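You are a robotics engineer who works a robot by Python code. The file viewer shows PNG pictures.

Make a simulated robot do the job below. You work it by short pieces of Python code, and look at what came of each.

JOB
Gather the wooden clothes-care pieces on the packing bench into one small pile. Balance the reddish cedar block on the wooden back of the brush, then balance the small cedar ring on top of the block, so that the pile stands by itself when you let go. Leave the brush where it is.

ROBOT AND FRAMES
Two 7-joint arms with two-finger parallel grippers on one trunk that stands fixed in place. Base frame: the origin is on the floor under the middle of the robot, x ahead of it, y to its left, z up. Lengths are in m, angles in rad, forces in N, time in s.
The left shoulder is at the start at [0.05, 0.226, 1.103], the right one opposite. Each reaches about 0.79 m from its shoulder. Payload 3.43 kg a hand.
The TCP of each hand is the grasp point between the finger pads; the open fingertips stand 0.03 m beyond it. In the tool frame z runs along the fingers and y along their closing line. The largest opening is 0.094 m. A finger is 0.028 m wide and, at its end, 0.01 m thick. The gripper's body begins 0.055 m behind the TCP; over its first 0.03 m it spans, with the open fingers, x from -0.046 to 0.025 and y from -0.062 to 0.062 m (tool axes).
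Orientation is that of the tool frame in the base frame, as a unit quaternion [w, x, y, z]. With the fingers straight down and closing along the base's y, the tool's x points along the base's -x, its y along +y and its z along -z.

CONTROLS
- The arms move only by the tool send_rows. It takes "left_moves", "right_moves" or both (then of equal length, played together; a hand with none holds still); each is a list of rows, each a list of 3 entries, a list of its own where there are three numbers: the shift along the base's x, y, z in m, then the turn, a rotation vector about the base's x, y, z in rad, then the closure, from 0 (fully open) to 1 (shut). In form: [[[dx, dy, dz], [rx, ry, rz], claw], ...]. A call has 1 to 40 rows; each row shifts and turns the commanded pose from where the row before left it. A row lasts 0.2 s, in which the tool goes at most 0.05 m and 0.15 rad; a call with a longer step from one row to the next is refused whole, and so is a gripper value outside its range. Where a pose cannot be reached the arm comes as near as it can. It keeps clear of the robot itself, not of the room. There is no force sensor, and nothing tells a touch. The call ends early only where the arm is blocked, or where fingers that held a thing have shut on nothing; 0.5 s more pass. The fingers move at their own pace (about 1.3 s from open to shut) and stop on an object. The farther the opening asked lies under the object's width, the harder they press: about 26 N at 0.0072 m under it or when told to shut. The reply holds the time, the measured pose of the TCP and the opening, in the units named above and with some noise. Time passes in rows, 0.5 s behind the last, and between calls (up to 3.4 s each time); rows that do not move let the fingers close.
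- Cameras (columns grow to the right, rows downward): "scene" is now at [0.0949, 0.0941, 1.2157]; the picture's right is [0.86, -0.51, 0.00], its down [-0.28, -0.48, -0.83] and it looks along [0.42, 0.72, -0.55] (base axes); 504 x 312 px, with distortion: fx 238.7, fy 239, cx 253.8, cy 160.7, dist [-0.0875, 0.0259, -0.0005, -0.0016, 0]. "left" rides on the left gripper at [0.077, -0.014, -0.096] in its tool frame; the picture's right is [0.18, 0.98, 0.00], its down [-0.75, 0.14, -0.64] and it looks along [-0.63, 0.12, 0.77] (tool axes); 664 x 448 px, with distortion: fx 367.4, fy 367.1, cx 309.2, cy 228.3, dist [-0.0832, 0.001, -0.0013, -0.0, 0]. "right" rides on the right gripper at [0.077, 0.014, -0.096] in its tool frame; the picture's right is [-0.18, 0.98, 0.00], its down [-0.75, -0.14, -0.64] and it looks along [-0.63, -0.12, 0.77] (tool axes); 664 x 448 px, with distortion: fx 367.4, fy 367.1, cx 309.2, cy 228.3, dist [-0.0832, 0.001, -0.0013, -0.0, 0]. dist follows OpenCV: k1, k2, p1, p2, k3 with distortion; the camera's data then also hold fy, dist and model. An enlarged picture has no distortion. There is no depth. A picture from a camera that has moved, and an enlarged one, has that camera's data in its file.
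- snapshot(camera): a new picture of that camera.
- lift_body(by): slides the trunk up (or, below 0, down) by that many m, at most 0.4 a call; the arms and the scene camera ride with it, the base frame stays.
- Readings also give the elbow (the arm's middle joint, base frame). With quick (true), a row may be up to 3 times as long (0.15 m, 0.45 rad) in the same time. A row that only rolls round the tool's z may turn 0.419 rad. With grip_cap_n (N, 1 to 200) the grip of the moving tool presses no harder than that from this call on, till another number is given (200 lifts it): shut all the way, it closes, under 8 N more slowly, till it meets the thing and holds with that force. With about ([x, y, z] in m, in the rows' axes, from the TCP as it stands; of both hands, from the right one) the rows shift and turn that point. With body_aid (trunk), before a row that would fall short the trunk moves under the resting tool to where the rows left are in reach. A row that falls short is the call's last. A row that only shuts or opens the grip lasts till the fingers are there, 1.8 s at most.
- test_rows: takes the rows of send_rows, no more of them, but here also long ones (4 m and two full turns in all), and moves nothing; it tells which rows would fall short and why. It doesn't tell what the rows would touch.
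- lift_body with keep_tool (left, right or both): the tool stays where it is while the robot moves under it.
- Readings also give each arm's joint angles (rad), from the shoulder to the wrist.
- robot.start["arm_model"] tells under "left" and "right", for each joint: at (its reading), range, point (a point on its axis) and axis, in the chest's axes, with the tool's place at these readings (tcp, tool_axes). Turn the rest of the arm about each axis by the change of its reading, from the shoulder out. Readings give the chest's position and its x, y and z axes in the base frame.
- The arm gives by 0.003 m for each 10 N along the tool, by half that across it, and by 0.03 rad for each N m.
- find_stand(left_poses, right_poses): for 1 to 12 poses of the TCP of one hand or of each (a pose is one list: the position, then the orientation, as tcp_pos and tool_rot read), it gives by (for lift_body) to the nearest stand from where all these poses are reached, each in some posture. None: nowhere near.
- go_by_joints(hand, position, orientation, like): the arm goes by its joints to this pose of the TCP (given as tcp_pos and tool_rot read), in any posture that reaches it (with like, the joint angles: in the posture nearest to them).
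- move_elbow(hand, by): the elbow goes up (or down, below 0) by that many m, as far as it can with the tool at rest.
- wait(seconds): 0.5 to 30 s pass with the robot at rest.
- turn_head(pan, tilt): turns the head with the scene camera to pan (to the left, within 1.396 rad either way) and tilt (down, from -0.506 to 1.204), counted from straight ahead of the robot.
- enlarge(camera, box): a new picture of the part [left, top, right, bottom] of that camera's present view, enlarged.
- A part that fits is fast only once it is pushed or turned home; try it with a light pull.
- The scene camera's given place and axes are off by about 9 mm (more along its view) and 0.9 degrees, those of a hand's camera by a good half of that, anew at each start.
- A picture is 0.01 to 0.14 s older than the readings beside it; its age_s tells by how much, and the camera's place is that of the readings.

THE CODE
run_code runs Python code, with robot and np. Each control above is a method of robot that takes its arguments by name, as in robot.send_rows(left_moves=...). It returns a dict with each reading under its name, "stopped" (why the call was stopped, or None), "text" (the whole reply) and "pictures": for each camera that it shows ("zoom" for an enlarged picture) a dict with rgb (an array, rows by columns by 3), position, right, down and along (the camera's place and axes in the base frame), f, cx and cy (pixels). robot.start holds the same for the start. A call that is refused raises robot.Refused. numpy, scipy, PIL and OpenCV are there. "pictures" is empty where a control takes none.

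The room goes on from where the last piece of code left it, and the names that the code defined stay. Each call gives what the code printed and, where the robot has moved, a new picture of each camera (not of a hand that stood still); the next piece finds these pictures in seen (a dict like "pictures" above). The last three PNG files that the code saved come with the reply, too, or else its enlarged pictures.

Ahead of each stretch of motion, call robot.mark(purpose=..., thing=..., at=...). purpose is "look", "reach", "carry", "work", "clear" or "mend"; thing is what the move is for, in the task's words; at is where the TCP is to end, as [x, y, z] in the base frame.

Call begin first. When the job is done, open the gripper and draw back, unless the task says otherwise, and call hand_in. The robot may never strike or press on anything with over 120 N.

Request:
begin()

```text
The code runs in /workdir/runs/start0.
time_s: 0.0
left_tcp_pos: [0.3169, 0.4712, 1.1655]
left_tool_rot: [0.0, 0.0, 1.0, 0.001]
left_gripper_width: 0.0938
left_joint angles: [2.265, -0.204, 1.497, 1.618, 0.873, 1.724, 1.644]
left_elbow: [0.2838, 0.1819, 1.2974]
right_tcp_pos: [0.3462, 0.023, 1.0845]
right_tool_rot: [0.0, 0.0, 1.0, 0.0]
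right_gripper_width: 0.0936
right_joint angles: [2.066, 0.211, -1.538, 1.71, -1.07, 1.632, -1.618]
right_elbow: [0.3167, -0.273, 1.2478]
trunk travel left (down, up): [-0.13, 0.136]
chest position: [-0.0001, -0.0001, 1.1027]
chest axes: [[1.0, 0.0, 0.0], [0.0, 1.0, 0.0], [0.0, 0.0, 1.0]]
head pan, tilt: [1.042, 0.583]
at 0 s; pictures: scene, right, left
```

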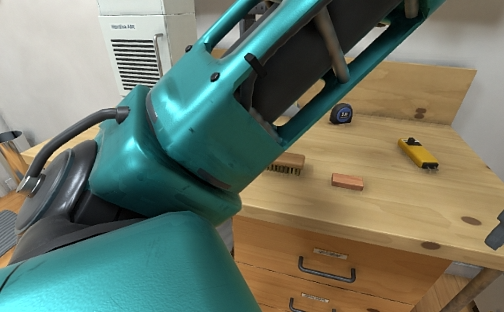

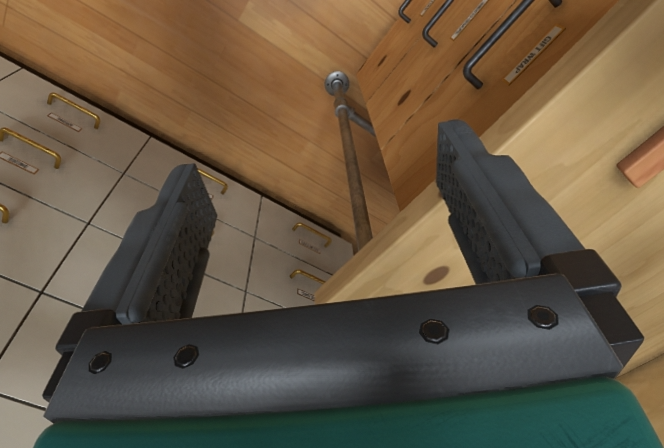

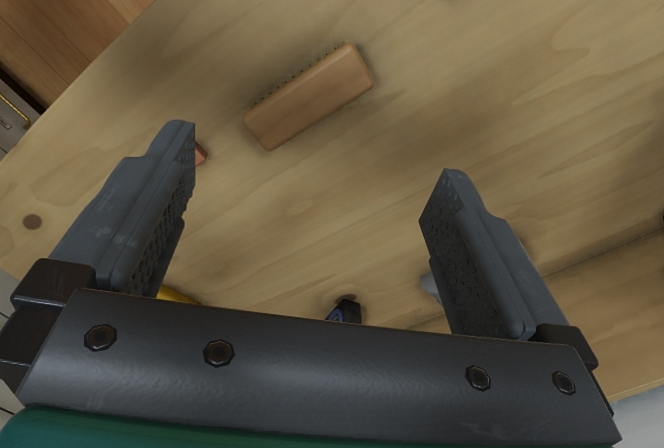

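```python
import numpy as np, cv2
from PIL import Image
S=robot.start
print({k:v for k,v in S.items() if k not in('pictures','text')})
for c,p in S['pictures'].items():
    print(c,{k:v for k,v in p.items() if k!='rgb'})
r=robot.enlarge(camera='scene',box=[240,60,504,260])
Image.fromarray(r['pictures']['zoom']['rgb']).save('a.png')
print({k:v for k,v in r['pictures']['zoom'].items() if k!='rgb'}, r['pictures']['zoom']['rgb'].shape)
r=robot.enlarge(camera='left',box=[150,0,450,200])
Image.fromarray(r['pictures']['zoom']['rgb']).save('b.png')
r=robot.enlarge(camera='left',box=[364,130,664,330])
Image.fromarray(r['pictures']['zoom']['rgb']).save('c.png')
```

```text
{'stopped': None, 'time_s': 0.0, 'left_tcp_pos': [0.3169, 0.4712, 1.1655], 'left_tool_rot': [0.0, 0.0, 1.0, 0.001], 'left_gripper_width': 0.0938, 'left_joint angles': [2.265, -0.204, 1.497, 1.618, 0.873, 1.724, 1.644], 'left_elbow': [0.2838, 0.1819, 1.2974], 'right_tcp_pos': [0.3462, 0.023, 1.0845], 'right_tool_rot': [0.0, 0.0, 1.0, 0.0], 'right_gripper_width': 0.0936, 'right_joint angles': [2.066, 0.211, -1.538, 1.71, -1.07, 1.632, -1.618], 'right_elbow': [0.3167, -0.273, 1.2478], 'trunk travel left (down, up)': [-0.13, 0.136], 'chest position': [-0.0001, -0.0001, 1.1027], 'chest axes': [[1.0, 0.0, 0.0], [0.0, 1.0, 0.0], [0.0, 0.0, 1.0]], 'head pan, tilt': [1.042, 0.583], 'arm_model': {'left': {'at': [2.26561, -0.20473, 1.49837, 1.61844, 0.87319, 1.72508, 1.64393], 'range': [[-1.15192, 2.96706], [-0.40143, 2.56563], [-2.56563, 2.56563], [0.03491, 2.51327], [-2.86234, 2.86234], [-2.00713, 2.00713], [-3.00197, 3.00197]], 'point': [[0.05, 0.1612, 0.0], [0.05, 0.2256, 0.0], [0.1185, 0.2071, 0.0571], [0.2807, 0.1834, 0.1942], [0.3027, 0.2729, 0.2215], [0.3174, 0.4699, 0.2526], [0.3174, 0.47, 0.1976]], 'axis': [[0.0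, -1.0, 0.0], [-0.6403, 0.0, 0.7681], [-0.7521, 0.2034, -0.6269], [-0.6499, -0.0709, 0.7567], [-0.0735, -0.9851, -0.1554], [-0.9972, 0.0745, -0.0006], [-0.0007, -0.0017, 1.0]], 'slides': [False, False, False, False, False, False, False], 'tcp': [0.3175, 0.4702, 0.0626], 'tool_axes': [[-1.0, 0.0015, -0.0007], [0.0015, 1.0, 0.0017], [0.0007, 0.0017, -1.0]]}, 'right': {'at': [2.06717, 0.21118, -1.53833, 1.7106, -1.07058, 1.63241, -1.61792], 'range': [[-1.15192, 2.96706], [-0.40143, 2.56563], [-2.56563, 2.56563], [0.03491, 2.51327], [-2.86234, 2.86234], [-2.00713, 2.00713], [-3.00197, 3.00197]], 'point': [[0.05, -0.1612, 0.0], [0.05, -0.2256, 0.0], [0.1284, -0.2447, 0.0424], [0.3146, -0.2698, 0.144], [0.3365, -0.1774, 0.1594], [0.346, 0.0219, 0.1719], [0.346, 0.0219, 0.1169]], 'axis': [[0.0, -1.0, 0.0], [0.4762, 0.0, -0.8793], [0.8598, -0.2096, 0.4656], [-0.4819, -0.0317, 0.8756], [0.0474, 0.9969, 0.0622], [-0.9989, 0.0475, -0.0002], [0.0002, 0.0006, -1.0]], 'slides': [False, False, False, False, False, False, False], 'tcp': [0.3461, 0.022, -0.0181], 'tool_axes': [[-1.0, 0.0005, -0.0002], [0.0005, 1.0, 0.0006], [0.0002, 0.0006, -1.0]]}}}
scene {'position': array([0.0949, 0.0941, 1.2157]), 'right': array([ 0.8631, -0.505 ,  0.    ]), 'down': array([-0.2783, -0.4757, -0.8344]), 'along': array([ 0.4214,  0.7202, -0.5511]), 'f': 238.7, 'cx': 253.8, 'cy': 160.7, 'fy': 239.0, 'dist': array([-0.0875,  0.0259, -0.0005, -0.0016,  0.    ]), 'model': 'radial', 'age_s': 0.108}
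right {'position': array([0.2691, 0.0371, 1.1809]), 'right': array([0.1847, 0.9828, 0.0013]), 'down': array([ 0.7519, -0.1421,  0.6438]), 'along': array([ 0.633 , -0.1179, -0.7652]), 'f': 367.4, 'cx': 309.2, 'cy': 228.3, 'fy': 367.1, 'dist': array([-0.0832,  0.001 , -0.0013, -0.    ,  0.    ]), 'model': 'radial', 'age_s': 0.104}
left {'position': array([0.2408, 0.4558, 1.2609]), 'right': array([-0.1809,  0.9835,  0.002 ]), 'down': array([0.7542, 0.1374, 0.6421]), 'along': array([ 0.6313,  0.1177, -0.7666]), 'f': 367.4, 'cx': 309.2, 'cy': 228.3, 'fy': 367.1, 'dist': array([-0.0832,  0.001 , -0.0013, -0.    ,  0.    ]), 'model': 'radial', 'age_s': 0.081}
{'position': array([0.0949, 0.0941, 1.2157]), 'right': array([ 0.8631, -0.505 ,  0.    ]), 'down': array([-0.2783, -0.4757, -0.8344]), 'along': array([ 0.4214,  0.7202, -0.5511]), 'f': 345.0, 'cx': 97.0, 'cy': 157.0, 'age_s': 0.108} (313, 504, 3)
at 0 s; pictures: a.png, b.png, c.png
```

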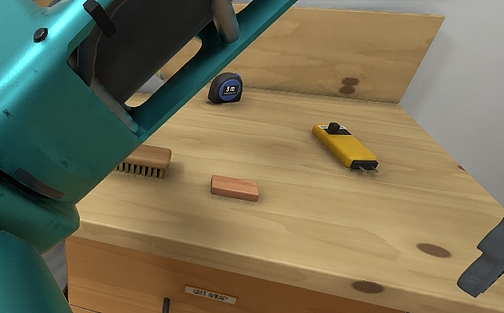

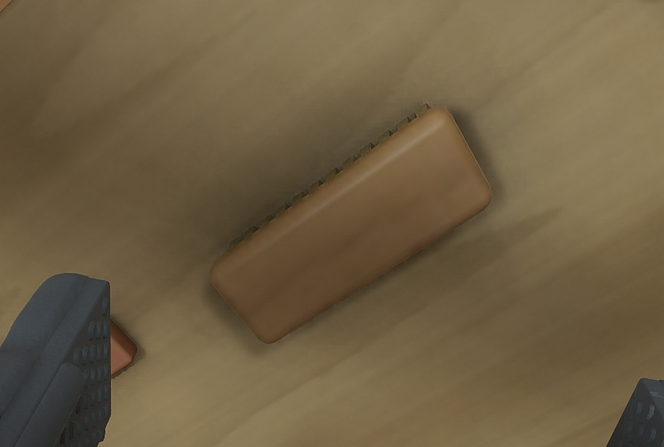

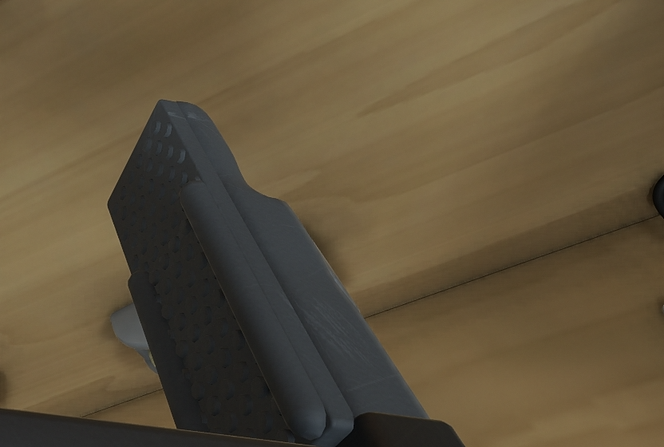

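```python
def zoom(cam,box,name=None,up=1):
    r=robot.enlarge(camera=cam,box=box); p=r['pictures']['zoom']
    if name:
        im=Image.fromarray(p['rgb'])
        if up!=1: im=im.resize((im.width*up,im.height*up),Image.BICUBIC)
        im.save(name)
    return p
def ray(p,u,v):
    f=p['f'];fy=p.get('fy',f)
    if p.get('dist') is not None:
        K=np.array([[f,0,p['cx']],[0,fy,p['cy']],[0,0,1]])
        x,y=cv2.undistortPoints(np.array([[[u,v]]],float),K,np.array(p['dist'],float))[0,0]
    else: x,y=(u-p['cx'])/f,(v-p['cy'])/fy
    d=np.array(p['along'])+x*np.array(p['right'])+y*np.array(p['down'])
    return np.array(p['position']),d/np.linalg.norm(d)
def onz(p,u,v,z):
    o,d=ray(p,u,v); return o+d*(z-o[2])/d[2]
def tri(*obs):
    A=np.zeros((3,3));b=np.zeros(3);R=[]
    for p,u,v in obs:
        o,d=ray(p,u,v);M=np.eye(3)-np.outer(d,d);A+=M;b+=M@o;R.append((M,o))
    x=np.linalg.solve(A,b)
    return x,[float(np.linalg.norm(M@(x-o))) for M,o in R]
def proj(p,X):
    X=np.atleast_2d(X)-np.array(p['position'])
    c=np.stack([X@np.array(p['right']),X@np.array(p['down']),X@np.array(p['along'])],1)
    f=p['f'];fy=p.get('fy',f)
    K=np.array([[f,0,p['cx']],[0,fy,p['cy']],[0,0,1]])
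    d=np.array(p['dist'],float) if p.get('dist') is not None else np.zeros(5)
    return cv2.projectPoints(c,np.zeros(3),np.zeros(3),K,d)[0][:,0]
np.set_printoptions(precision=4,suppress=True)
zs1=zoom('scene',[255,135,375,210],'a.png',2)
zs2=zoom('scene',[260,60,380,135],'b.png',2)
zr1=zoom('right',[554,110,664,210],'c.png')
for z in (zs1,zs2,zr1): print({k:v for k,v in z.items() if k!='rgb'})
```

```text
{'position': array([0.0949, 0.0941, 1.2157]), 'right': array([ 0.8631, -0.505 ,  0.    ]), 'down': array([-0.2783, -0.4757, -0.8344]), 'along': array([ 0.4214,  0.7202, -0.5511]), 'f': 970.6, 'cx': -4.0, 'cy': 106.8, 'age_s': 0.108}
{'position': array([0.0949, 0.0941, 1.2157]), 'right': array([ 0.8631, -0.505 ,  0.    ]), 'down': array([-0.2783, -0.4757, -0.8344]), 'along': array([ 0.4214,  0.7202, -0.5511]), 'f': 946.4, 'cx': -21.0, 'cy': 414.3, 'age_s': 0.108}
{'position': array([0.2691, 0.0371, 1.1809]), 'right': array([0.1847, 0.9828, 0.0013]), 'down': array([ 0.7519, -0.1421,  0.6438]), 'along': array([ 0.633 , -0.1179, -0.7652]), 'f': 1456.3, 'cx': -959.0, 'cy': 521.7, 'age_s': 0.104}
at 0 s; pictures: a.png, b.png, c.png
```

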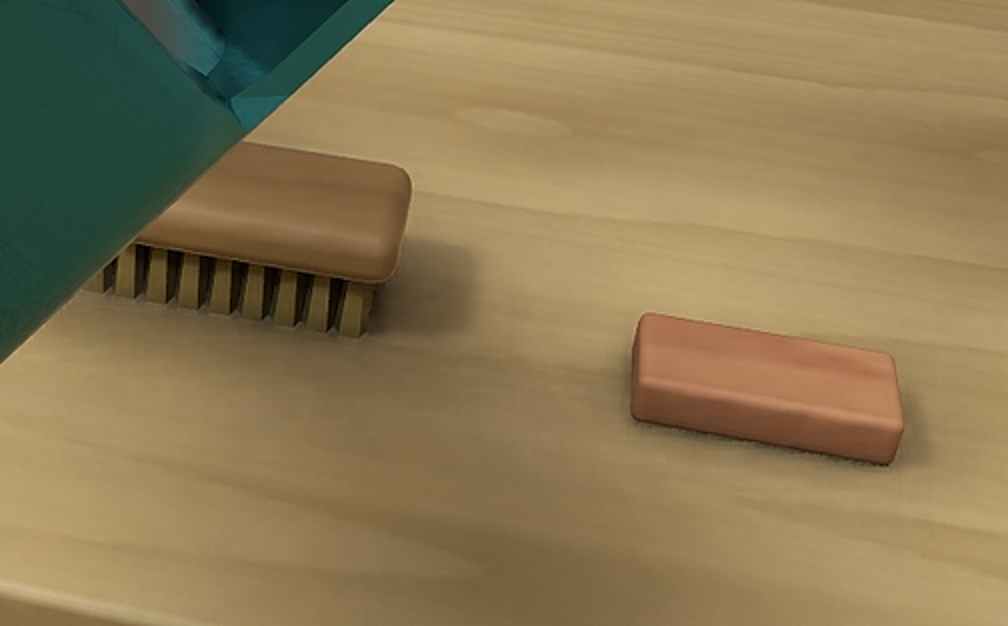

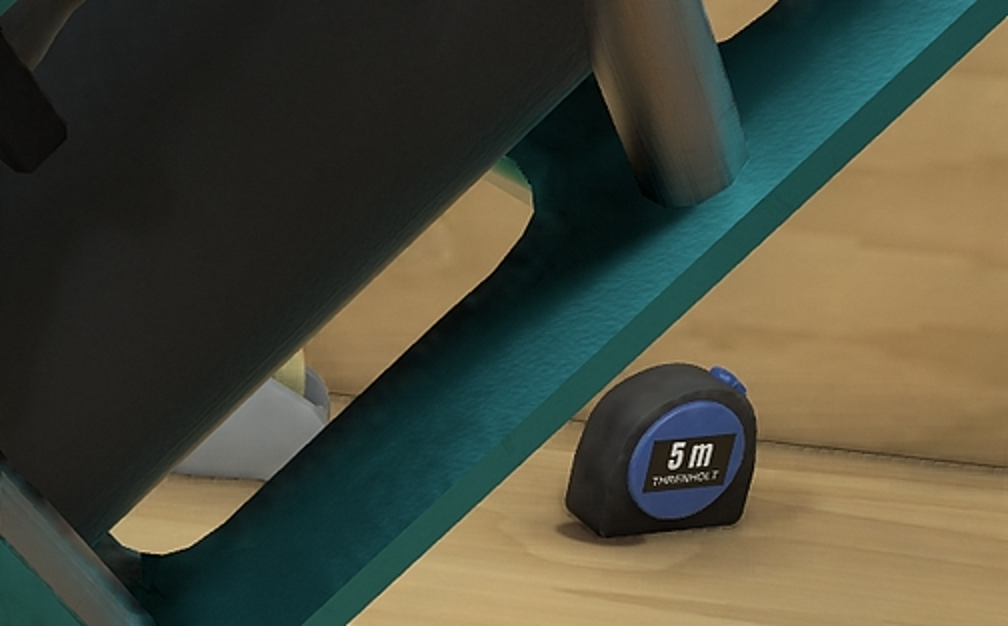

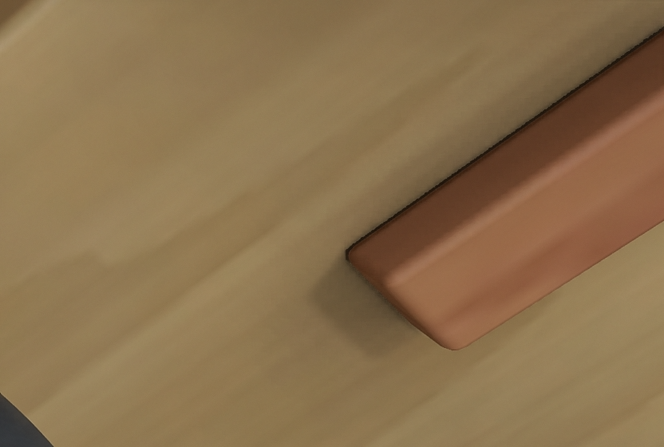

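```python
P=S['pictures']
zl1=zoom('left',[150,0,450,200])
# block near-bottom corner (right end)
print('blk bottom corner',tri((zs1,893/2,465/2),(zr1,346,258)))
print('blk top near corner',tri((zs1,902/2,424/2),(zr1,387,283)))
print('blk top far corner',tri((zs1,894/2,353/2),(zr1,455,349)))
print('blk top far left corner',tri((zs1,643/2,314/2),(zl1,136,352)))
print('brush far right corner',tri((zs1,408/2,168/2),(zl1,268,343)))
print('brush near right corner',tri((zs1,392/2,270/2),(zl1,210,274)))
print('knot',tri((P['scene'],430,245),(P['right'],436,276)), tri((P['scene'],471,221),(P['right'],436,276)),tri((P['scene'],471,221),(P['right'],436,276),(P['left'],32,221)))
print('tape',tri((P['scene'],342,104),(P['left'],347,310)))
```

```text
blk bottom corner (array([0.5003, 0.3125, 0.8747]), [0.0009855675408160423, 0.000985567540815871])
blk top near corner (array([0.4999, 0.3133, 0.8878]), [0.001466385034254279, 0.0014663850342541416])
blk top far corner (array([0.5193, 0.3325, 0.8914]), [0.0010811345377118732, 0.0010811345377119558])
blk top far left corner (array([0.4633, 0.3774, 0.8954]), [0.0051027880439690745, 0.005102788043968988])
brush far right corner (array([0.4349, 0.4462, 0.9149]), [0.005232387932676837, 0.005232387932676833])
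brush near right corner (array([0.4055, 0.4154, 0.9087]), [0.003871104532122531, 0.0038711045321225255])
knot (array([0.8128, 0.1914, 0.6544]), [0.047711623601185416, 0.047711623601185624]) (array([0.6699, 0.1414, 0.8393]), [0.0005749685146909249, 0.0005749685146908127]) (array([0.6129, 0.1315, 0.881 ]), [0.006341713904474882, 0.006530757645644739, 0.0021793796847442886])
tape (array([0.6728, 0.577 , 0.9449]), [0.025280213427541227, 0.025280213427540967])
at 0 s; pictures: 008_zoom.png
```

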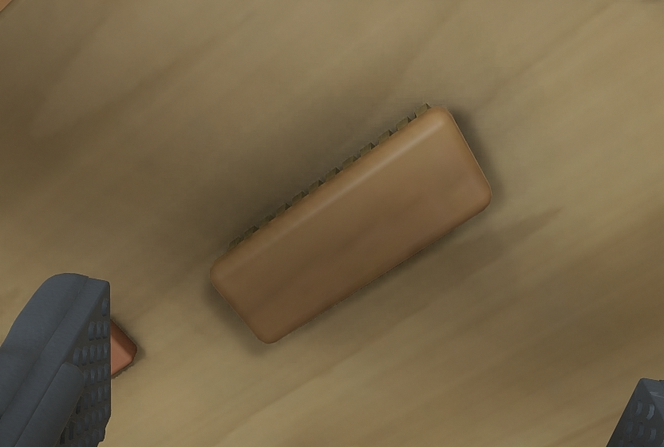

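```python
def ortho(p,z,x0,x1,y0,y1,res):
    xs=np.arange(x1,x0,-res);ys=np.arange(y1,y0,-res)
    X,Y=np.meshgrid(xs,ys,indexing='ij')
    W=np.stack([X,Y,np.full_like(X,z)],-1).reshape(-1,3)-np.array(p['position'])
    a=W@np.array(p['along']);x=W@np.array(p['right'])/a;y=W@np.array(p['down'])/a
    bad=(a<0.02)|(x*x+y*y>2.2)
    if p.get('dist') is not None:
        k1,k2,p1,p2,k3=p['dist'];r2=x*x+y*y;s=1+k1*r2+k2*r2*r2
        x,y=x*s+2*p1*x*y+p2*(r2+2*x*x),y*s+p1*(r2+2*y*y)+2*p2*x*y
    u=x*p['f']+p['cx'];v=y*p.get('fy',p['f'])+p['cy'];u[bad]=-10
    return cv2.remap(p['rgb'],u.reshape(X.shape).astype('f4'),v.reshape(X.shape).astype('f4'),cv2.INTER_CUBIC)
def grid(im,x0,x1,y0,y1,res,step):
    im=im.copy()
    for x in np.arange(np.ceil(x0/step)*step,x1,step):
        r=int(round((x1-x)/res));cv2.line(im,(0,r),(12,r),(255,255,0),1);cv2.putText(im,'%.2f'%x,(14,r+4),0,0.35,(255,255,0),1)
        for y in np.arange(np.ceil(y0/step)*step,y1,step):
            c=int(round((y1-y)/res));cv2.circle(im,(c,r),1,(0,255,255),-1)
    for y in np.arange(np.ceil(y0/step)*step,y1,step):
        c=int(round((y1-y)/res));cv2.putText(im,'%.2f'%y,(c-12,12),0,0.35,(255,255,0),1)
    return im
B=(0,1.0,-0.1,1.2,0.0018)
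for n,c in zip('abc',('scene','left','right')):
    Image.fromarray(grid(ortho(P[c],0.872,*B),*B,0.1)).save(n+'.png')
```

```text
at 0 s; pictures: a.png, b.png, c.png
```

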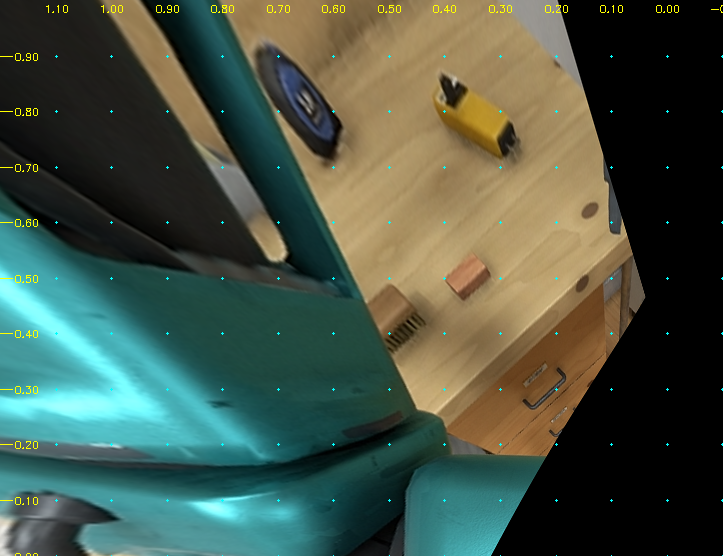

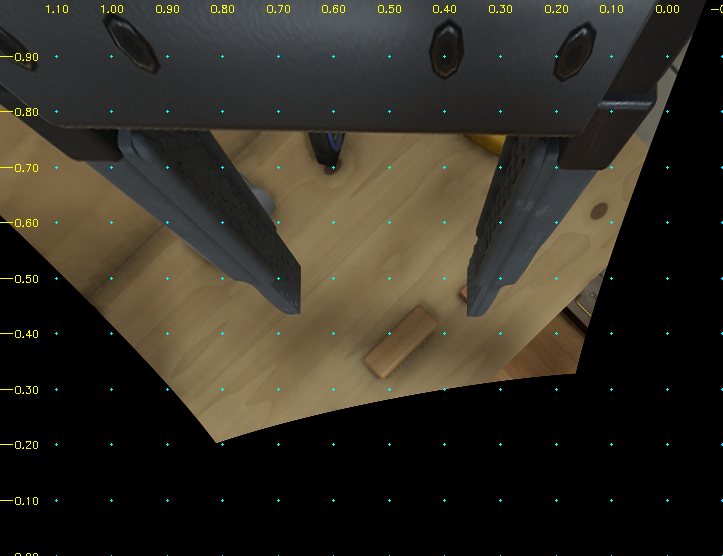

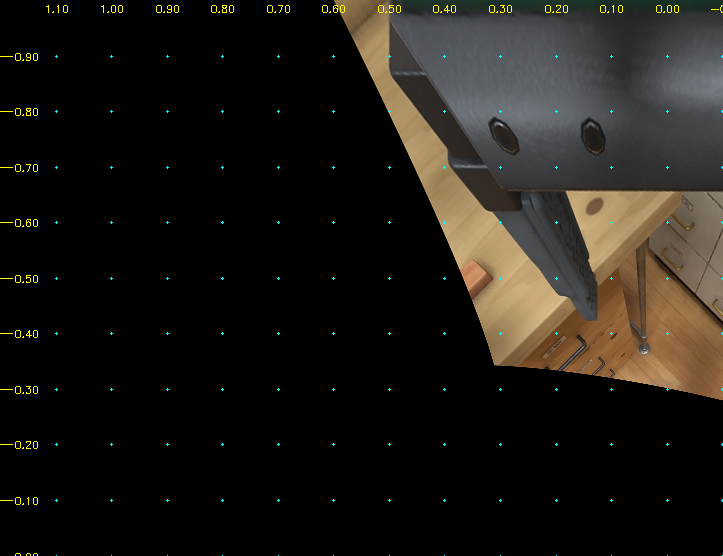

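```python
for z in (0.89,):
    c=[onz(zs1,u/2,v/2,z) for u,v in ((641,313),(897,353),(904,426),(634,381))]
    c=np.array(c);print(c,c.mean(0));d=(c[0]-c[1]+c[3]-c[2])/2;print(np.linalg.norm(d),np.degrees(np.arctan2(d[1],d[0])),np.linalg.norm(c[0]-c[3]))
a=onz(zr1,346,255,0.872);b=onz(zr1,663,28,0.872);d=b-a;print(a,np.degrees(np.arctan2(d[1],d[0])))
a=onz(zr1,465,347,0.89);b=onz(zr1,663,222,0.89);d=b-a;print(a,np.degrees(np.arctan2(d[1],d[0])))
c=np.array([onz(zl1,u,v,0.908) for u,v in ((205,270),(445,100),(497,202),(266,348))]);print(c,c.mean(0));d=(c[1]-c[0]+c[2]-c[3])/2;print(np.linalg.norm(d),np.degrees(np.arctan2(d[1],d[0])),np.linalg.norm(c[0]-c[3]))
from scipy.spatial.transform import Rotation as Rot
def q2R(q): return Rot.from_quat([q[1],q[2],q[3],q[0]])
def R2q(R): q=R.as_quat(); return [q[3],q[0],q[1],q[2]]
R0=q2R([0,0,1,0])
def Ry(deg): return Rot.from_rotvec([0,0,np.radians(deg)])*R0
print(robot.test_rows(left_moves=[[[0.485-0.3169,0.345-0.4712,0.99-1.1655],[0,0,np.radians(-45)],0.3],[[0,0,-0.085],[0,0,0],0.3],[[0,0,0.07],[0,0,0],0.3],[[-0.1,0.13,0],[0,0,0],0.3],[[-0.11,0.12,-0.07],[0,0,0],0.3]])['text'])
```

```text
[[0.4765 0.3832 0.89  ]
 [0.5234 0.3343 0.89  ]
 [0.4987 0.3126 0.89  ]
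 [0.4519 0.3618 0.89  ]] [0.4876 0.348  0.89  ]
0.06784622517658295 133.6867520995531 0.03257051930547054
[0.5006 0.3134 0.872 ] 136.03597752515012
[0.5193 0.3346 0.89  ] 134.12438748276995
[[0.4004 0.4146 0.908 ]
 [0.3091 0.5078 0.908 ]
 [0.3451 0.5413 0.908 ]
 [0.4362 0.4475 0.908 ]] [0.3727 0.4778 0.908 ]
0.13060764571540062 134.3058578638991 0.0486635110238875
every row is in reach
at 0 s; pictures: scene
```

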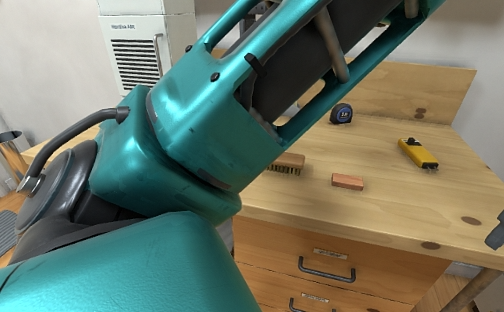

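```python
cur={'p':np.array(S['left_tcp_pos']),'R':q2R(S['left_tool_rot']),'c':0.0}
def show(r):
    print({k:r[k] for k in ('stopped','time_s','left_tcp_pos','left_tool_rot','left_gripper_width','left_joint angles','left_elbow','chest position') if k in r})
def rows_to(p,R=None,c=None,n=8,via=None):
    p=np.array(p,float);R=cur['R'] if R is None else R;c=cur['c'] if c is None else c
    t=np.linspace(0,1,n+1);s=3*t**2-2*t**3
    pts=[cur['p']]+[np.array(v,float) for v in (via or [])]+[p]
    from math import comb
    m=len(pts)-1
    path=sum(comb(m,i)*((1-s)**(m-i)*s**i)[:,None]*pts[i] for i in range(m+1))
    rv=(R*cur['R'].inv()).as_rotvec()
    return [[(path[i+1]-path[i]).tolist(),(rv*(s[i+1]-s[i])).tolist(),float(cur['c']+(c-cur['c'])*s[i+1])] for i in range(n)],(p,R,c)
def go(p,R=None,c=None,n=8,via=None,**kw):
    rows,(p,R,c)=rows_to(p,R,c,n,via)
    r=robot.send_rows(left_moves=rows,**kw);cur.update(p=p,R=R,c=c);show(r);return r
robot.mark(purpose='reach',thing='reddish cedar block',at=[0.487,0.348,0.975])
r=go([0.487,0.348,0.975],Ry(-45.7),0.3,n=12,via=[[0.47,0.36,1.10]])
```

```text
{'stopped': None, 'time_s': 2.1, 'left_tcp_pos': [0.4379, 0.3826, 1.0863], 'left_tool_rot': [0.001, 0.198, 0.98, 0.0], 'left_gripper_width': 0.0759, 'left_joint angles': [1.995, -0.412, 1.578, 1.56, 1.182, 1.733, 1.564], 'left_elbow': [0.3075, 0.1204, 1.221], 'chest position': [-0.0002, -0.0011, 1.1043]}
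at 2 s; pictures: scene, left
```

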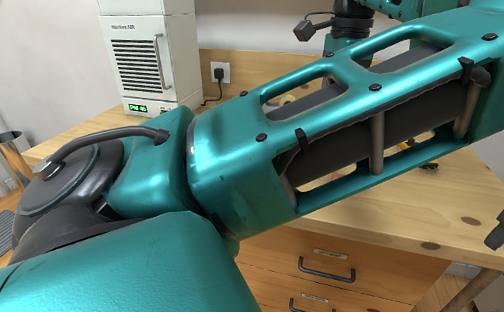

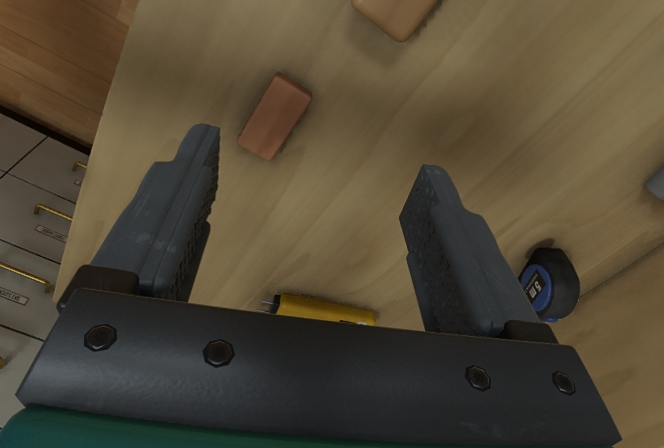

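```python
print(r['text'])
P1=dict(seen)
def sync(r):
    cur.update(p=np.array(r['left_tcp_pos']),R=q2R(r['left_tool_rot']),c=1-r['left_gripper_width']/0.094)
sync(r)
rows,_=rows_to([0.487,0.348,0.975],Ry(-45.7),0.3,n=8)
t=robot.test_rows(left_moves=rows);print(t['text'])
zl2=zoom('left',[200,50,380,171],'a.png')
```

```text
time_s: 2.1
left_tcp_pos: [0.4379, 0.3826, 1.0863]
left_tool_rot: [0.001, 0.198, 0.98, 0.0]
left_gripper_width: 0.0759
left_joint angles: [1.995, -0.412, 1.578, 1.56, 1.182, 1.733, 1.564]
left_elbow: [0.3075, 0.1204, 1.221]
left hand out of reach, approached as far as the arm can: row 7 (row 7: the arm would meet the other arm; short by 0.033 m and 0.105 rad)
right_tcp_pos: [0.3458, 0.0231, 1.0846]
right_tool_rot: [0.0, 0.0, 1.0, 0.0]
right_gripper_width: 0.0936
right_joint angles: [2.066, 0.211, -1.539, 1.712, -1.072, 1.63, -1.618]
right_elbow: [0.3167, -0.273, 1.2478]
left joints allow a turn about the tool's z of: [0.0, -1.047]
trunk travel left (down, up): [-0.13, 0.136]
chest position: [-0.0002, -0.0011, 1.1043]
chest axes: [[1.0, 0.0, 0.0004], [0.0, 1.0, 0.0], [-0.0004, 0.0, 1.0]]
head pan, tilt: [1.042, 0.583]
left hand would fall short: row 1, 2, 3, 4, 5, 6, 7, 8 (row 1: the arm would meet the other arm; short by 0.005 m and 0.017 rad; another posture of the arm reaches the last pose; with body_aid the robot looks for a place from which the rows are in reach)
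at 2 s; pictures: scene, a.png
```

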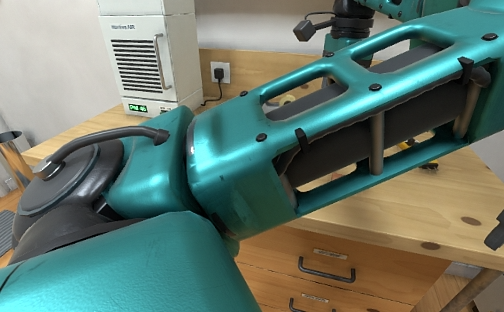

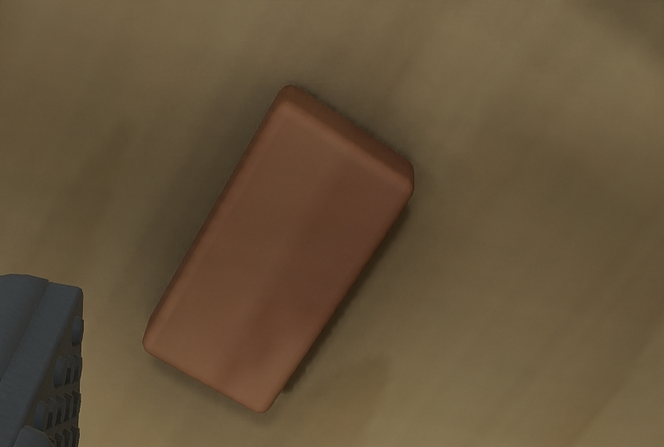

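```python
AM=S['arm_model']['left']
CH=np.array([0,0,1.1035])
def fk(q):
    R=np.eye(3);t=np.zeros(3);pts=[]
    for i in range(7):
        a=np.array(AM['axis'][i]);p=np.array(AM['point'][i])
        pts.append(R@p+t+CH)
        Ri=Rot.from_rotvec(a/np.linalg.norm(a)*(q[i]-AM['at'][i])).as_matrix()
        t=R@(p-Ri@p)+t;R=R@Ri
    return R@np.array(AM['tcp'])+t+CH,R@np.array(AM['tool_axes']).T,np.array(pts)
q1=np.array(r['left_joint angles']);print(fk(q1))
from scipy.optimize import least_squares
lo,hi=np.array(AM['range']).T
def swivel(pts):
    s,e,w=pts[1],pts[3],pts[5];u=(w-s)/np.linalg.norm(w-s);up=np.array([0,0,1.])-u*u[2];up/=np.linalg.norm(up);l=np.cross(up,u)
    return np.arctan2((e-s)@l,(e-s)@up)
def ik(p,R,sw,q0):
    def f(q):
        a,b,pts=fk(q);return np.r_[(a-p)*5,(Rot.from_matrix(b)*R.inv()).as_rotvec(),0.3*(swivel(pts)-sw)]
    s=least_squares(f,np.clip(q0,lo+1e-3,hi-1e-3),bounds=(lo,hi));return s.x,s.cost
print(np.degrees(swivel(fk(q1)[2])),np.degrees(swivel(fk(AM['at'])[2])))
for tgt in ([0.487,0.348,0.975],[0.487,0.348,0.905],[0.373,0.478,0.945],[0.27,0.59,0.905]):
    q=q1;print(tgt)
    for sw in range(-60,121,20):
        q,c=ik(np.array(tgt),Ry(-45.7),np.radians(sw),q);print(sw,q.round(2),round(c,5),fk(q)[2][3])
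```

```text
(array([0.4388, 0.3822, 1.0866]), array([[-0.9214,  0.3886,  0.0017],
       [ 0.3886,  0.9214,  0.0003],
       [-0.0015,  0.0009, -1.    ]]), array([[0.05  , 0.1612, 1.1035],
       [0.05  , 0.2256, 1.1035],
       [0.1261, 0.1891, 1.1379],
       [0.3111, 0.1223, 1.2213],
       [0.3631, 0.1998, 1.2441],
       [0.4385, 0.3822, 1.2766],
       [0.4386, 0.3822, 1.2216]]))
-80.85480591628537 -67.29568694074682
[0.487, 0.348, 0.975]
-60 [ 2.06 -0.4   2.08  1.54  1.09  1.31  1.39] 0.0 [0.3073 0.124  1.2308]
-40 [ 2.26 -0.25  2.4   1.54  0.79  1.12  1.54] 0.0 [0.289  0.1636 1.2817]
-20 [ 2.35 -0.13  2.57  1.53  0.58  1.03  1.67] 0.00092 [0.2773 0.1958 1.3039]
0 [ 2.35 -0.12  2.57  1.53  0.58  1.03  1.66] 0.01069 [0.277  0.1999 1.3048]
20 [ 2.36 -0.11  2.57  1.53  0.58  1.03  1.65] 0.03111 [0.2765 0.204  1.3059]
40 [ 2.36 -0.09  2.57  1.53  0.58  1.04  1.64] 0.06217 [0.2758 0.208  1.307 ]
60 [ 2.36 -0.08  2.57  1.53  0.59  1.04  1.63] 0.10388 [0.2749 0.2119 1.3083]
80 [ 2.37 -0.07  2.57  1.53  0.59  1.04  1.62] 0.15621 [0.2738 0.2159 1.3097]
100 [ 2.38 -0.05  2.57  1.53  0.59  1.04  1.61] 0.21917 [0.2725 0.2199 1.3113]
120 [ 2.38 -0.04  2.57  1.54  0.59  1.04  1.6 ] 0.29272 [0.2709 0.224  1.313 ]
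[0.487, 0.348, 0.905]
-60 [ 1.94 -0.39  2.12  1.56  1.2   1.19  1.34] 0.0 [0.3222 0.126  1.1969]
-40 [ 2.13 -0.23  2.44  1.56  0.89  0.98  1.49] 0.0 [0.3113 0.1683 1.2489]
-20 [ 2.2  -0.14  2.57  1.55  0.71  0.9   1.58] 0.00155 [0.3047 0.1951 1.2675]
0 [ 2.2  -0.12  2.57  1.55  0.71  0.9   1.57] 0.0127 [0.3047 0.1987 1.2683]
20 [ 2.2  -0.11  2.57  1.55  0.71  0.91  1.57] 0.03457 [0.3044 0.2023 1.2691]
40 [ 2.21 -0.1   2.57  1.55  0.71  0.91  1.56] 0.06717 [0.3041 0.2059 1.2701]
60 [ 2.21 -0.09  2.57  1.54  0.71  0.92  1.55] 0.1105 [0.3036 0.2094 1.2712]
80 [ 2.21 -0.08  2.57  1.54  0.72  0.92  1.54] 0.16454 [0.303  0.2129 1.2725]
100 [ 2.22 -0.07  2.57  1.55  0.72  0.92  1.53] 0.2293 [0.3022 0.2164 1.2738]
120 [ 2.23 -0.05  2.57  1.55  0.72  0.93  1.52] 0.30476 [0.3013 0.22   1.2754]
[0.373, 0.478, 0.945]
-60 [ 2.02 -0.14  1.94  1.76  1.17  1.22  0.87] 0.0 [0.3267 0.2024 1.2284]
-40 [ 2.25 -0.01  2.18  1.76  0.88  0.99  1.03] 0.0 [0.2933 0.238  1.2862]
-20 [2.45 0.16 2.39 1.76 0.49 0.81 1.3 ] 0.0 [0.2507 0.2878 1.3239]
0 [2.61 0.36 2.57 1.76 0.04 0.75 1.65] 3e-05 [0.2067 0.3421 1.3371]
20 [ 2.66  0.4   2.57  1.78 -0.01  0.73  1.66] 0.00538 [0.1936 0.3537 1.3395]
40 [ 2.72  0.46  2.57  1.81 -0.09  0.71  1.7 ] 0.01958 [0.1749 0.3692 1.3412]
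60 [ 2.86  0.57  2.57  1.85 -0.28  0.69  1.81] 0.04122 [0.1362 0.3997 1.338 ]
80 [ 2.97  0.69  2.57  1.88 -0.48  0.69  1.93] 0.06626 [0.1062 0.4264 1.3254]
100 [ 2.97  0.7   2.57  1.87 -0.48  0.7   1.93] 0.10148 [0.1056 0.4302 1.3221]
120 [ 2.97  0.72  2.57  1.86 -0.49  0.7   1.93] 0.14731 [0.105  0.4337 1.3188]
[0.27, 0.59, 0.905]
-60 [1.95 0.26 1.86 1.69 1.23 1.17 0.52] 0.0 [0.3209 0.3212 1.2045]
-40 [2.2  0.35 2.02 1.69 0.93 0.93 0.66] 0.0 [0.2812 0.3465 1.2605]
-20 [2.44 0.48 2.16 1.69 0.52 0.76 0.93] 0.0 [0.2273 0.3798 1.2971]
0 [2.68 0.63 2.27 1.69 0.   0.69 1.32] 0.0 [0.1658 0.4173 1.3098]
20 [ 2.94  0.8   2.33  1.69 -0.52  0.76  1.71] 0.0 [0.1039 0.4543 1.2971]
40 [ 2.97  0.86  2.38  1.67 -0.63  0.82  1.79] 0.0038 [0.097  0.4642 1.2867]
60 [ 2.97  0.91  2.43  1.63 -0.71  0.89  1.85] 0.01675 [0.0957 0.4728 1.2753]
80 [ 2.97  0.98  2.52  1.57 -0.82  1.    1.93] 0.03811 [0.0936 0.4847 1.2573]
100 [ 2.97  1.03  2.57  1.53 -0.87  1.06  1.95] 0.0671 [0.092  0.4919 1.2451]
120 [ 2.97  1.04  2.57  1.52 -0.87  1.07  1.94] 0.10655 [0.0916 0.4931 1.2428]
at 2 s; pictures: none, as the robot has not moved
```

```python
for tgt in ([0.487,0.348,0.975],[0.487,0.348,0.905],[0.373,0.478,0.945],[0.27,0.59,0.905]):
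    q=np.array([2.0,0.9,-1.8,1.6,-1.1,1.3,2.3]);print(tgt)
    for sw in (100,80,60,40,20):
        q,c=ik(np.array(tgt),Ry(-45.7),np.radians(sw),q);print(sw,q.round(2),round(c,5),fk(q)[2][3])
# alternative: right hand gives way at the same time
rows,_=rows_to([0.487,0.348,0.975],Ry(-45.7),0.3,n=9)
for dy in (-0.06,-0.1,-0.15):
    tt=np.linspace(0,1,10);s=1-(1-tt)**2
    rr=[[[0,dy*(s[i+1]-s[i]),0],[0,0,0],0] for i in range(9)]
    ex=[[[0,0,-0.07],[0,0,0],0.3],[[0,0,0.07],[0,0,0],0.3],[[-0.114,0.13,0],[0,0,0],0.3],[[0,0,-0.03],[0,0,0],0.3]]
    print(dy,robot.test_rows(left_moves=rows+ex,right_moves=rr+[[[0,0,0],[0,0,0],0]]*4)['text'])
```

```text
[0.487, 0.348, 0.975]
100 [ 1.53  1.01 -1.32  1.54 -1.6   1.79  2.86] 0.0 [0.2277 0.4729 1.1019]
80 [ 1.98  1.   -1.95  1.54 -1.35  1.54  2.84] 0.0 [0.219  0.4705 1.1683]
60 [ 2.3   0.85 -2.46  1.54 -1.09  1.31  2.75] 0.0 [0.217  0.4461 1.2308]
40 [ 2.34  0.79 -2.57  1.52 -1.01  1.27  2.72] 0.00293 [0.2216 0.4331 1.2457]
20 [ 2.33  0.77 -2.57  1.5  -1.    1.28  2.71] 0.01597 [0.2266 0.4282 1.2465]
[0.487, 0.348, 0.905]
100 [ 1.31  1.02 -1.24  1.56 -1.71  1.68  2.86] 0.0 [0.2222 0.4738 1.0652]
80 [ 1.77  1.02 -1.88  1.56 -1.46  1.43  2.86] 0.0 [0.2234 0.4741 1.1331]
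60 [ 2.12  0.88 -2.42  1.56 -1.2   1.19  2.8 ] 0.0 [0.2308 0.4521 1.1969]
40 [ 2.19  0.8  -2.57  1.54 -1.09  1.12  2.75] 0.00226 [0.238  0.4367 1.2167]
20 [ 2.18  0.78 -2.57  1.52 -1.07  1.13  2.75] 0.0144 [0.2428 0.4322 1.2169]
[0.373, 0.478, 0.945]
100 [ 0.62  1.47 -0.45  1.76 -1.62  1.76  2.58] 0.0 [0.0873 0.527  1.0821]
80 [ 2.59  1.46 -2.57  1.75 -1.48  1.59  2.58] 0.00078 [0.0872 0.5265 1.1316]
60 [ 2.55  1.41 -2.57  1.72 -1.44  1.56  2.58] 0.009 [0.0975 0.5237 1.1435]
40 [ 2.51  1.36 -2.57  1.68 -1.41  1.55  2.57] 0.02642 [0.1072 0.5205 1.1531]
20 [ 2.48  1.32 -2.57  1.65 -1.38  1.54  2.56] 0.05328 [0.1164 0.5172 1.1609]
[0.27, 0.59, 0.905]
100 [ 2.05  1.89 -1.92  1.69 -1.7   1.69  2.17] 0.0 [-0.0145  0.5204  1.0625]
80 [ 1.17  1.87 -1.32  1.69 -1.47  1.43  2.18] 0.0 [-0.0137  0.5216  1.1357]
60 [ 0.5   1.99 -0.93  1.69 -1.23  1.17  2.12] 0.0 [0.0084 0.5098 1.2045]
40 [ 0.09  2.16 -0.8   1.69 -0.93  0.93  1.97] 0.0 [0.0493 0.4865 1.2605]
20 [-0.2   2.34 -0.81  1.69 -0.52  0.76  1.71] 0.0 [0.1039 0.4543 1.2971]
-0.06 every row is in reach
-0.1 every row is in reach
-0.15 every row is in reach
at 2 s; pictures: scene
```

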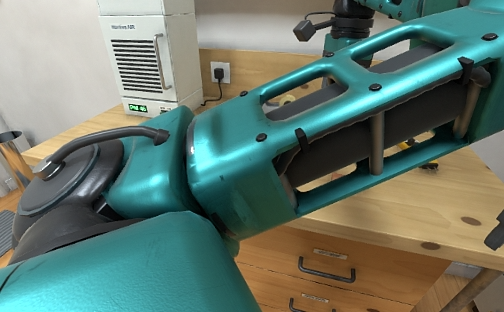

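```python
c=np.array([onz(zl2,u,v,0.889) for u,v in ((281,95),(416,186),(265,417),(140,346))]);print(c,c.mean(0));d=(c[0]-c[3]+c[1]-c[2])/2;print(np.linalg.norm(d),np.degrees(np.arctan2(d[1],d[0])),np.linalg.norm(c[0]-c[1]))
print(tri((zl2,412,190),(zl1,136,354)))
print(tri((P1['left'],403,41),(zl1,272,343)))
tgt=[0.486,0.346,0.96]
rows,(p,R,c)=rows_to(tgt,Ry(-45.7),0.3,n=9)
tt=np.linspace(0,1,10);s=np.clip(tt*1.4,0,1);s=np.sin(s*np.pi/2)**1.3
rr=[[[0,-0.1*(s[i+1]-s[i]),0],[0,0,0],0] for i in range(9)]
t=robot.test_rows(left_moves=rows,right_moves=rr)['text'];print(t)
if t.startswith('every row'):
    robot.mark(purpose='reach',thing='reddish cedar block',at=tgt)
    r=robot.send_rows(left_moves=rows,right_moves=rr);cur.update(p=p,R=R,c=c);print(r['text'])
```

```text
[[0.4436 0.3552 0.889 ]
 [0.4692 0.3798 0.889 ]
 [0.5193 0.3299 0.889 ]
 [0.4937 0.3053 0.889 ]] [0.4814 0.3426 0.889 ]
0.07076980330497623 135.10044224217216 0.0355328388565613
(array([0.4768, 0.3757, 0.8675]), [0.00182084156340177, 0.0018208415634017258])
(array([0.4338, 0.4508, 0.9074]), [0.0008048348964677024, 0.0008048348964677869])
every row is in reach
time_s: 4.4
left_tcp_pos: [0.4837, 0.3426, 0.9601]
left_tool_rot: [0.0, 0.39, 0.921, 0.001]
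left_gripper_width: 0.0654
left_joint angles: [1.299, -0.408, 1.03, 1.564, 1.847, 1.984, 1.312]
left_elbow: [0.3278, 0.1207, 1.0385]
right_tcp_pos: [0.3451, -0.0774, 1.0864]
right_tool_rot: [0.0, 0.0, 1.0, 0.0]
right_gripper_width: 0.0936
right_joint angles: [2.066, 0.538, -1.532, 1.937, -1.066, 1.682, -1.703]
right_elbow: [0.2875, -0.3616, 1.2343]
left joints allow a turn about the tool's z of: [4.189, -1.571]
right joints allow a turn about the tool's z of: [5.411, -1.396]
trunk travel left (down, up): [-0.13, 0.136]
chest position: [0.0001, -0.0011, 1.1042]
chest axes: [[1.0, 0.0, 0.0], [0.0, 1.0, 0.0], [0.0, 0.0, 1.0]]
head pan, tilt: [1.042, 0.583]
at 4 s; pictures: scene, right, left
```

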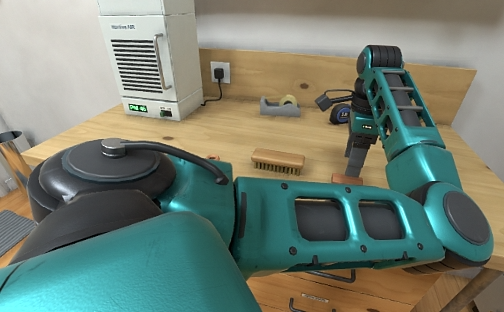

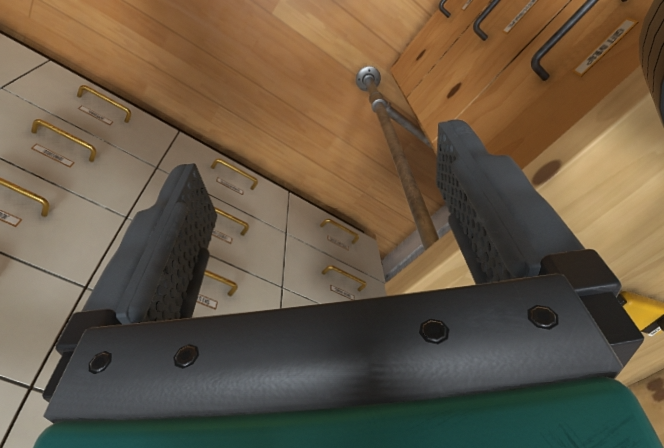

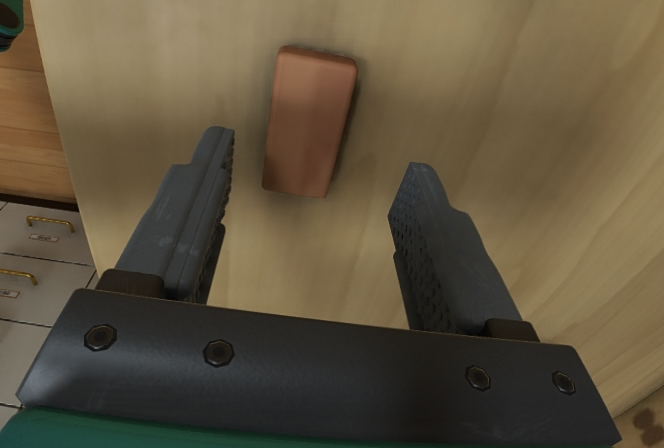

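```python
P2=dict(seen);r2=r
zl3=zoom('left',[180,30,450,212],'a.png')
zs3=zoom('scene',[195,125,315,199],'b.png',2)
zs4=zoom('scene',[290,110,420,190],'c.png',2)
print({k:v for k,v in zl3.items() if k!='rgb'})
```

```text
{'position': array([0.4198, 0.389 , 1.0562]), 'right': array([0.5775, 0.8163, 0.0018]), 'down': array([ 0.6264, -0.4446,  0.6404]), 'along': array([ 0.5236, -0.3686, -0.7681]), 'f': 865.7, 'cx': 317.3, 'cy': 485.3, 'age_s': 0.101}
at 4 s; pictures: a.png, b.png, c.png
```

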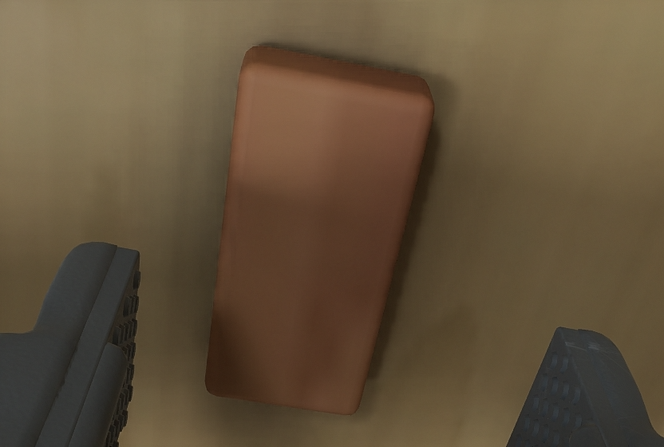

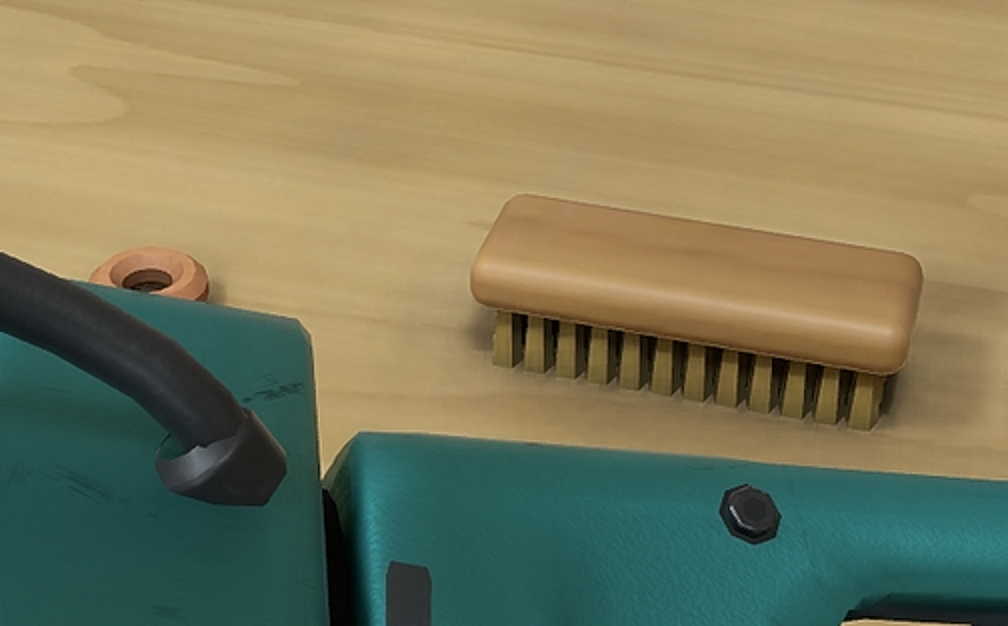

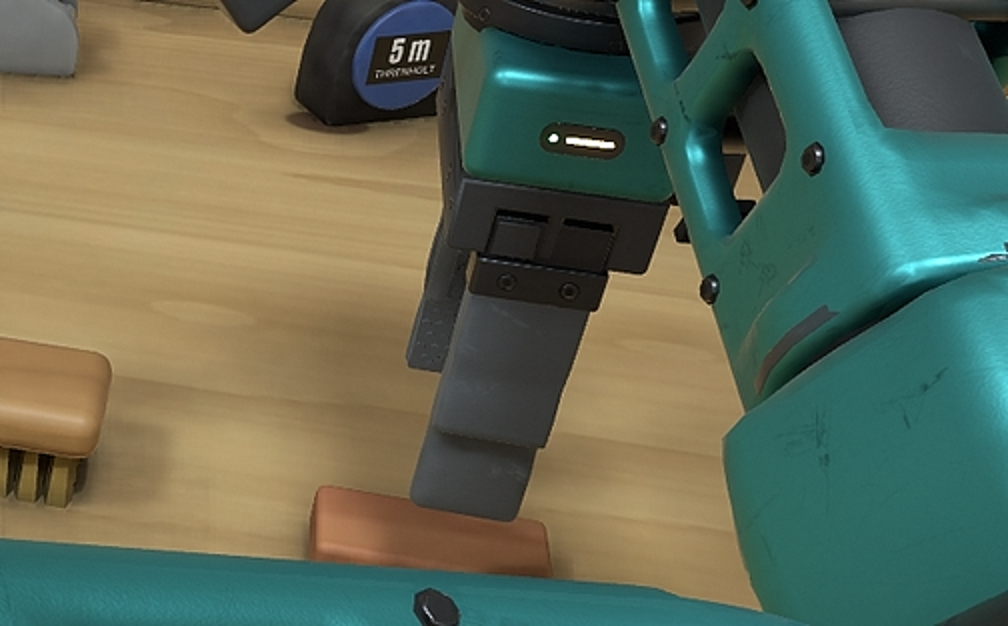

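```python
for a,b in zip(((281,95),(416,186),(265,417),(140,346)),((241,62),(437,98),(357,417),(203,393))):
    print(tri((zl2,*a),(zl3,*b)))
for z in (0.88,0.885,0.89):
    c=np.array([onz(zl3,u,v,z) for u,v in ((241,62),(437,98),(357,417),(203,393))]);d=(c[0]-c[3]+c[1]-c[2])/2;print(c.mean(0),np.linalg.norm(d),np.degrees(np.arctan2(d[1],d[0])),np.linalg.norm(c[0]-c[1]),np.linalg.norm(c[2]-c[3]))
def tips(r):
    R=q2R(r['left_tool_rot']);w=r['left_gripper_width']/2
    return [R.apply([[0.014,s*w,0.03],[-0.014,s*w,0.03],[-0.014,s*(w+0.01),0.03],[0.014,s*(w+0.01),0.03]])+r['left_tcp_pos'] for s in (1,-1)]
def draw(p,polys,name,up=2,col=(0,255,255)):
    im=cv2.resize(p['rgb'],None,fx=up,fy=up,interpolation=cv2.INTER_CUBIC)
    for X in polys:
        uv=(proj(p,X)+0.5)*up-0.5;cv2.polylines(im,[(uv*16).astype(np.int32)],True,col,1,cv2.LINE_AA,4)
    Image.fromarray(im).save(name)
draw(zl3,tips(r2),'a.png');draw(zs4,tips(r2),'b.png')
print('ring',onz(zs3,150/2,270/2,0.882))
```

```text
(array([0.4469, 0.353 , 0.8784]), [0.0007100300966158999, 0.0007100300966158891])
(array([0.4798, 0.3782, 0.8603]), [0.00026809427211159825, 0.00026809427211159815])
(array([0.5117, 0.3339, 0.9047]), [0.0007938718792802887, 0.0007938718792803511])
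(array([0.4908, 0.308 , 0.8978]), [0.0009775211468264014, 0.000977521146826441])
[0.4871 0.339  0.88  ] 0.07602369099482482 134.61869910154934 0.03801578324069636 0.038354793516903275
[0.4852 0.3404 0.885 ] 0.07386637853753691 134.6186991015493 0.036937015271323585 0.03726640550564046
[0.4832 0.3419 0.89  ] 0.07170906608024905 134.6186991015493 0.035858247301950814 0.03617801749437757
ring [0.267  0.6005 0.882 ]
at 4 s; pictures: a.png, b.png
```

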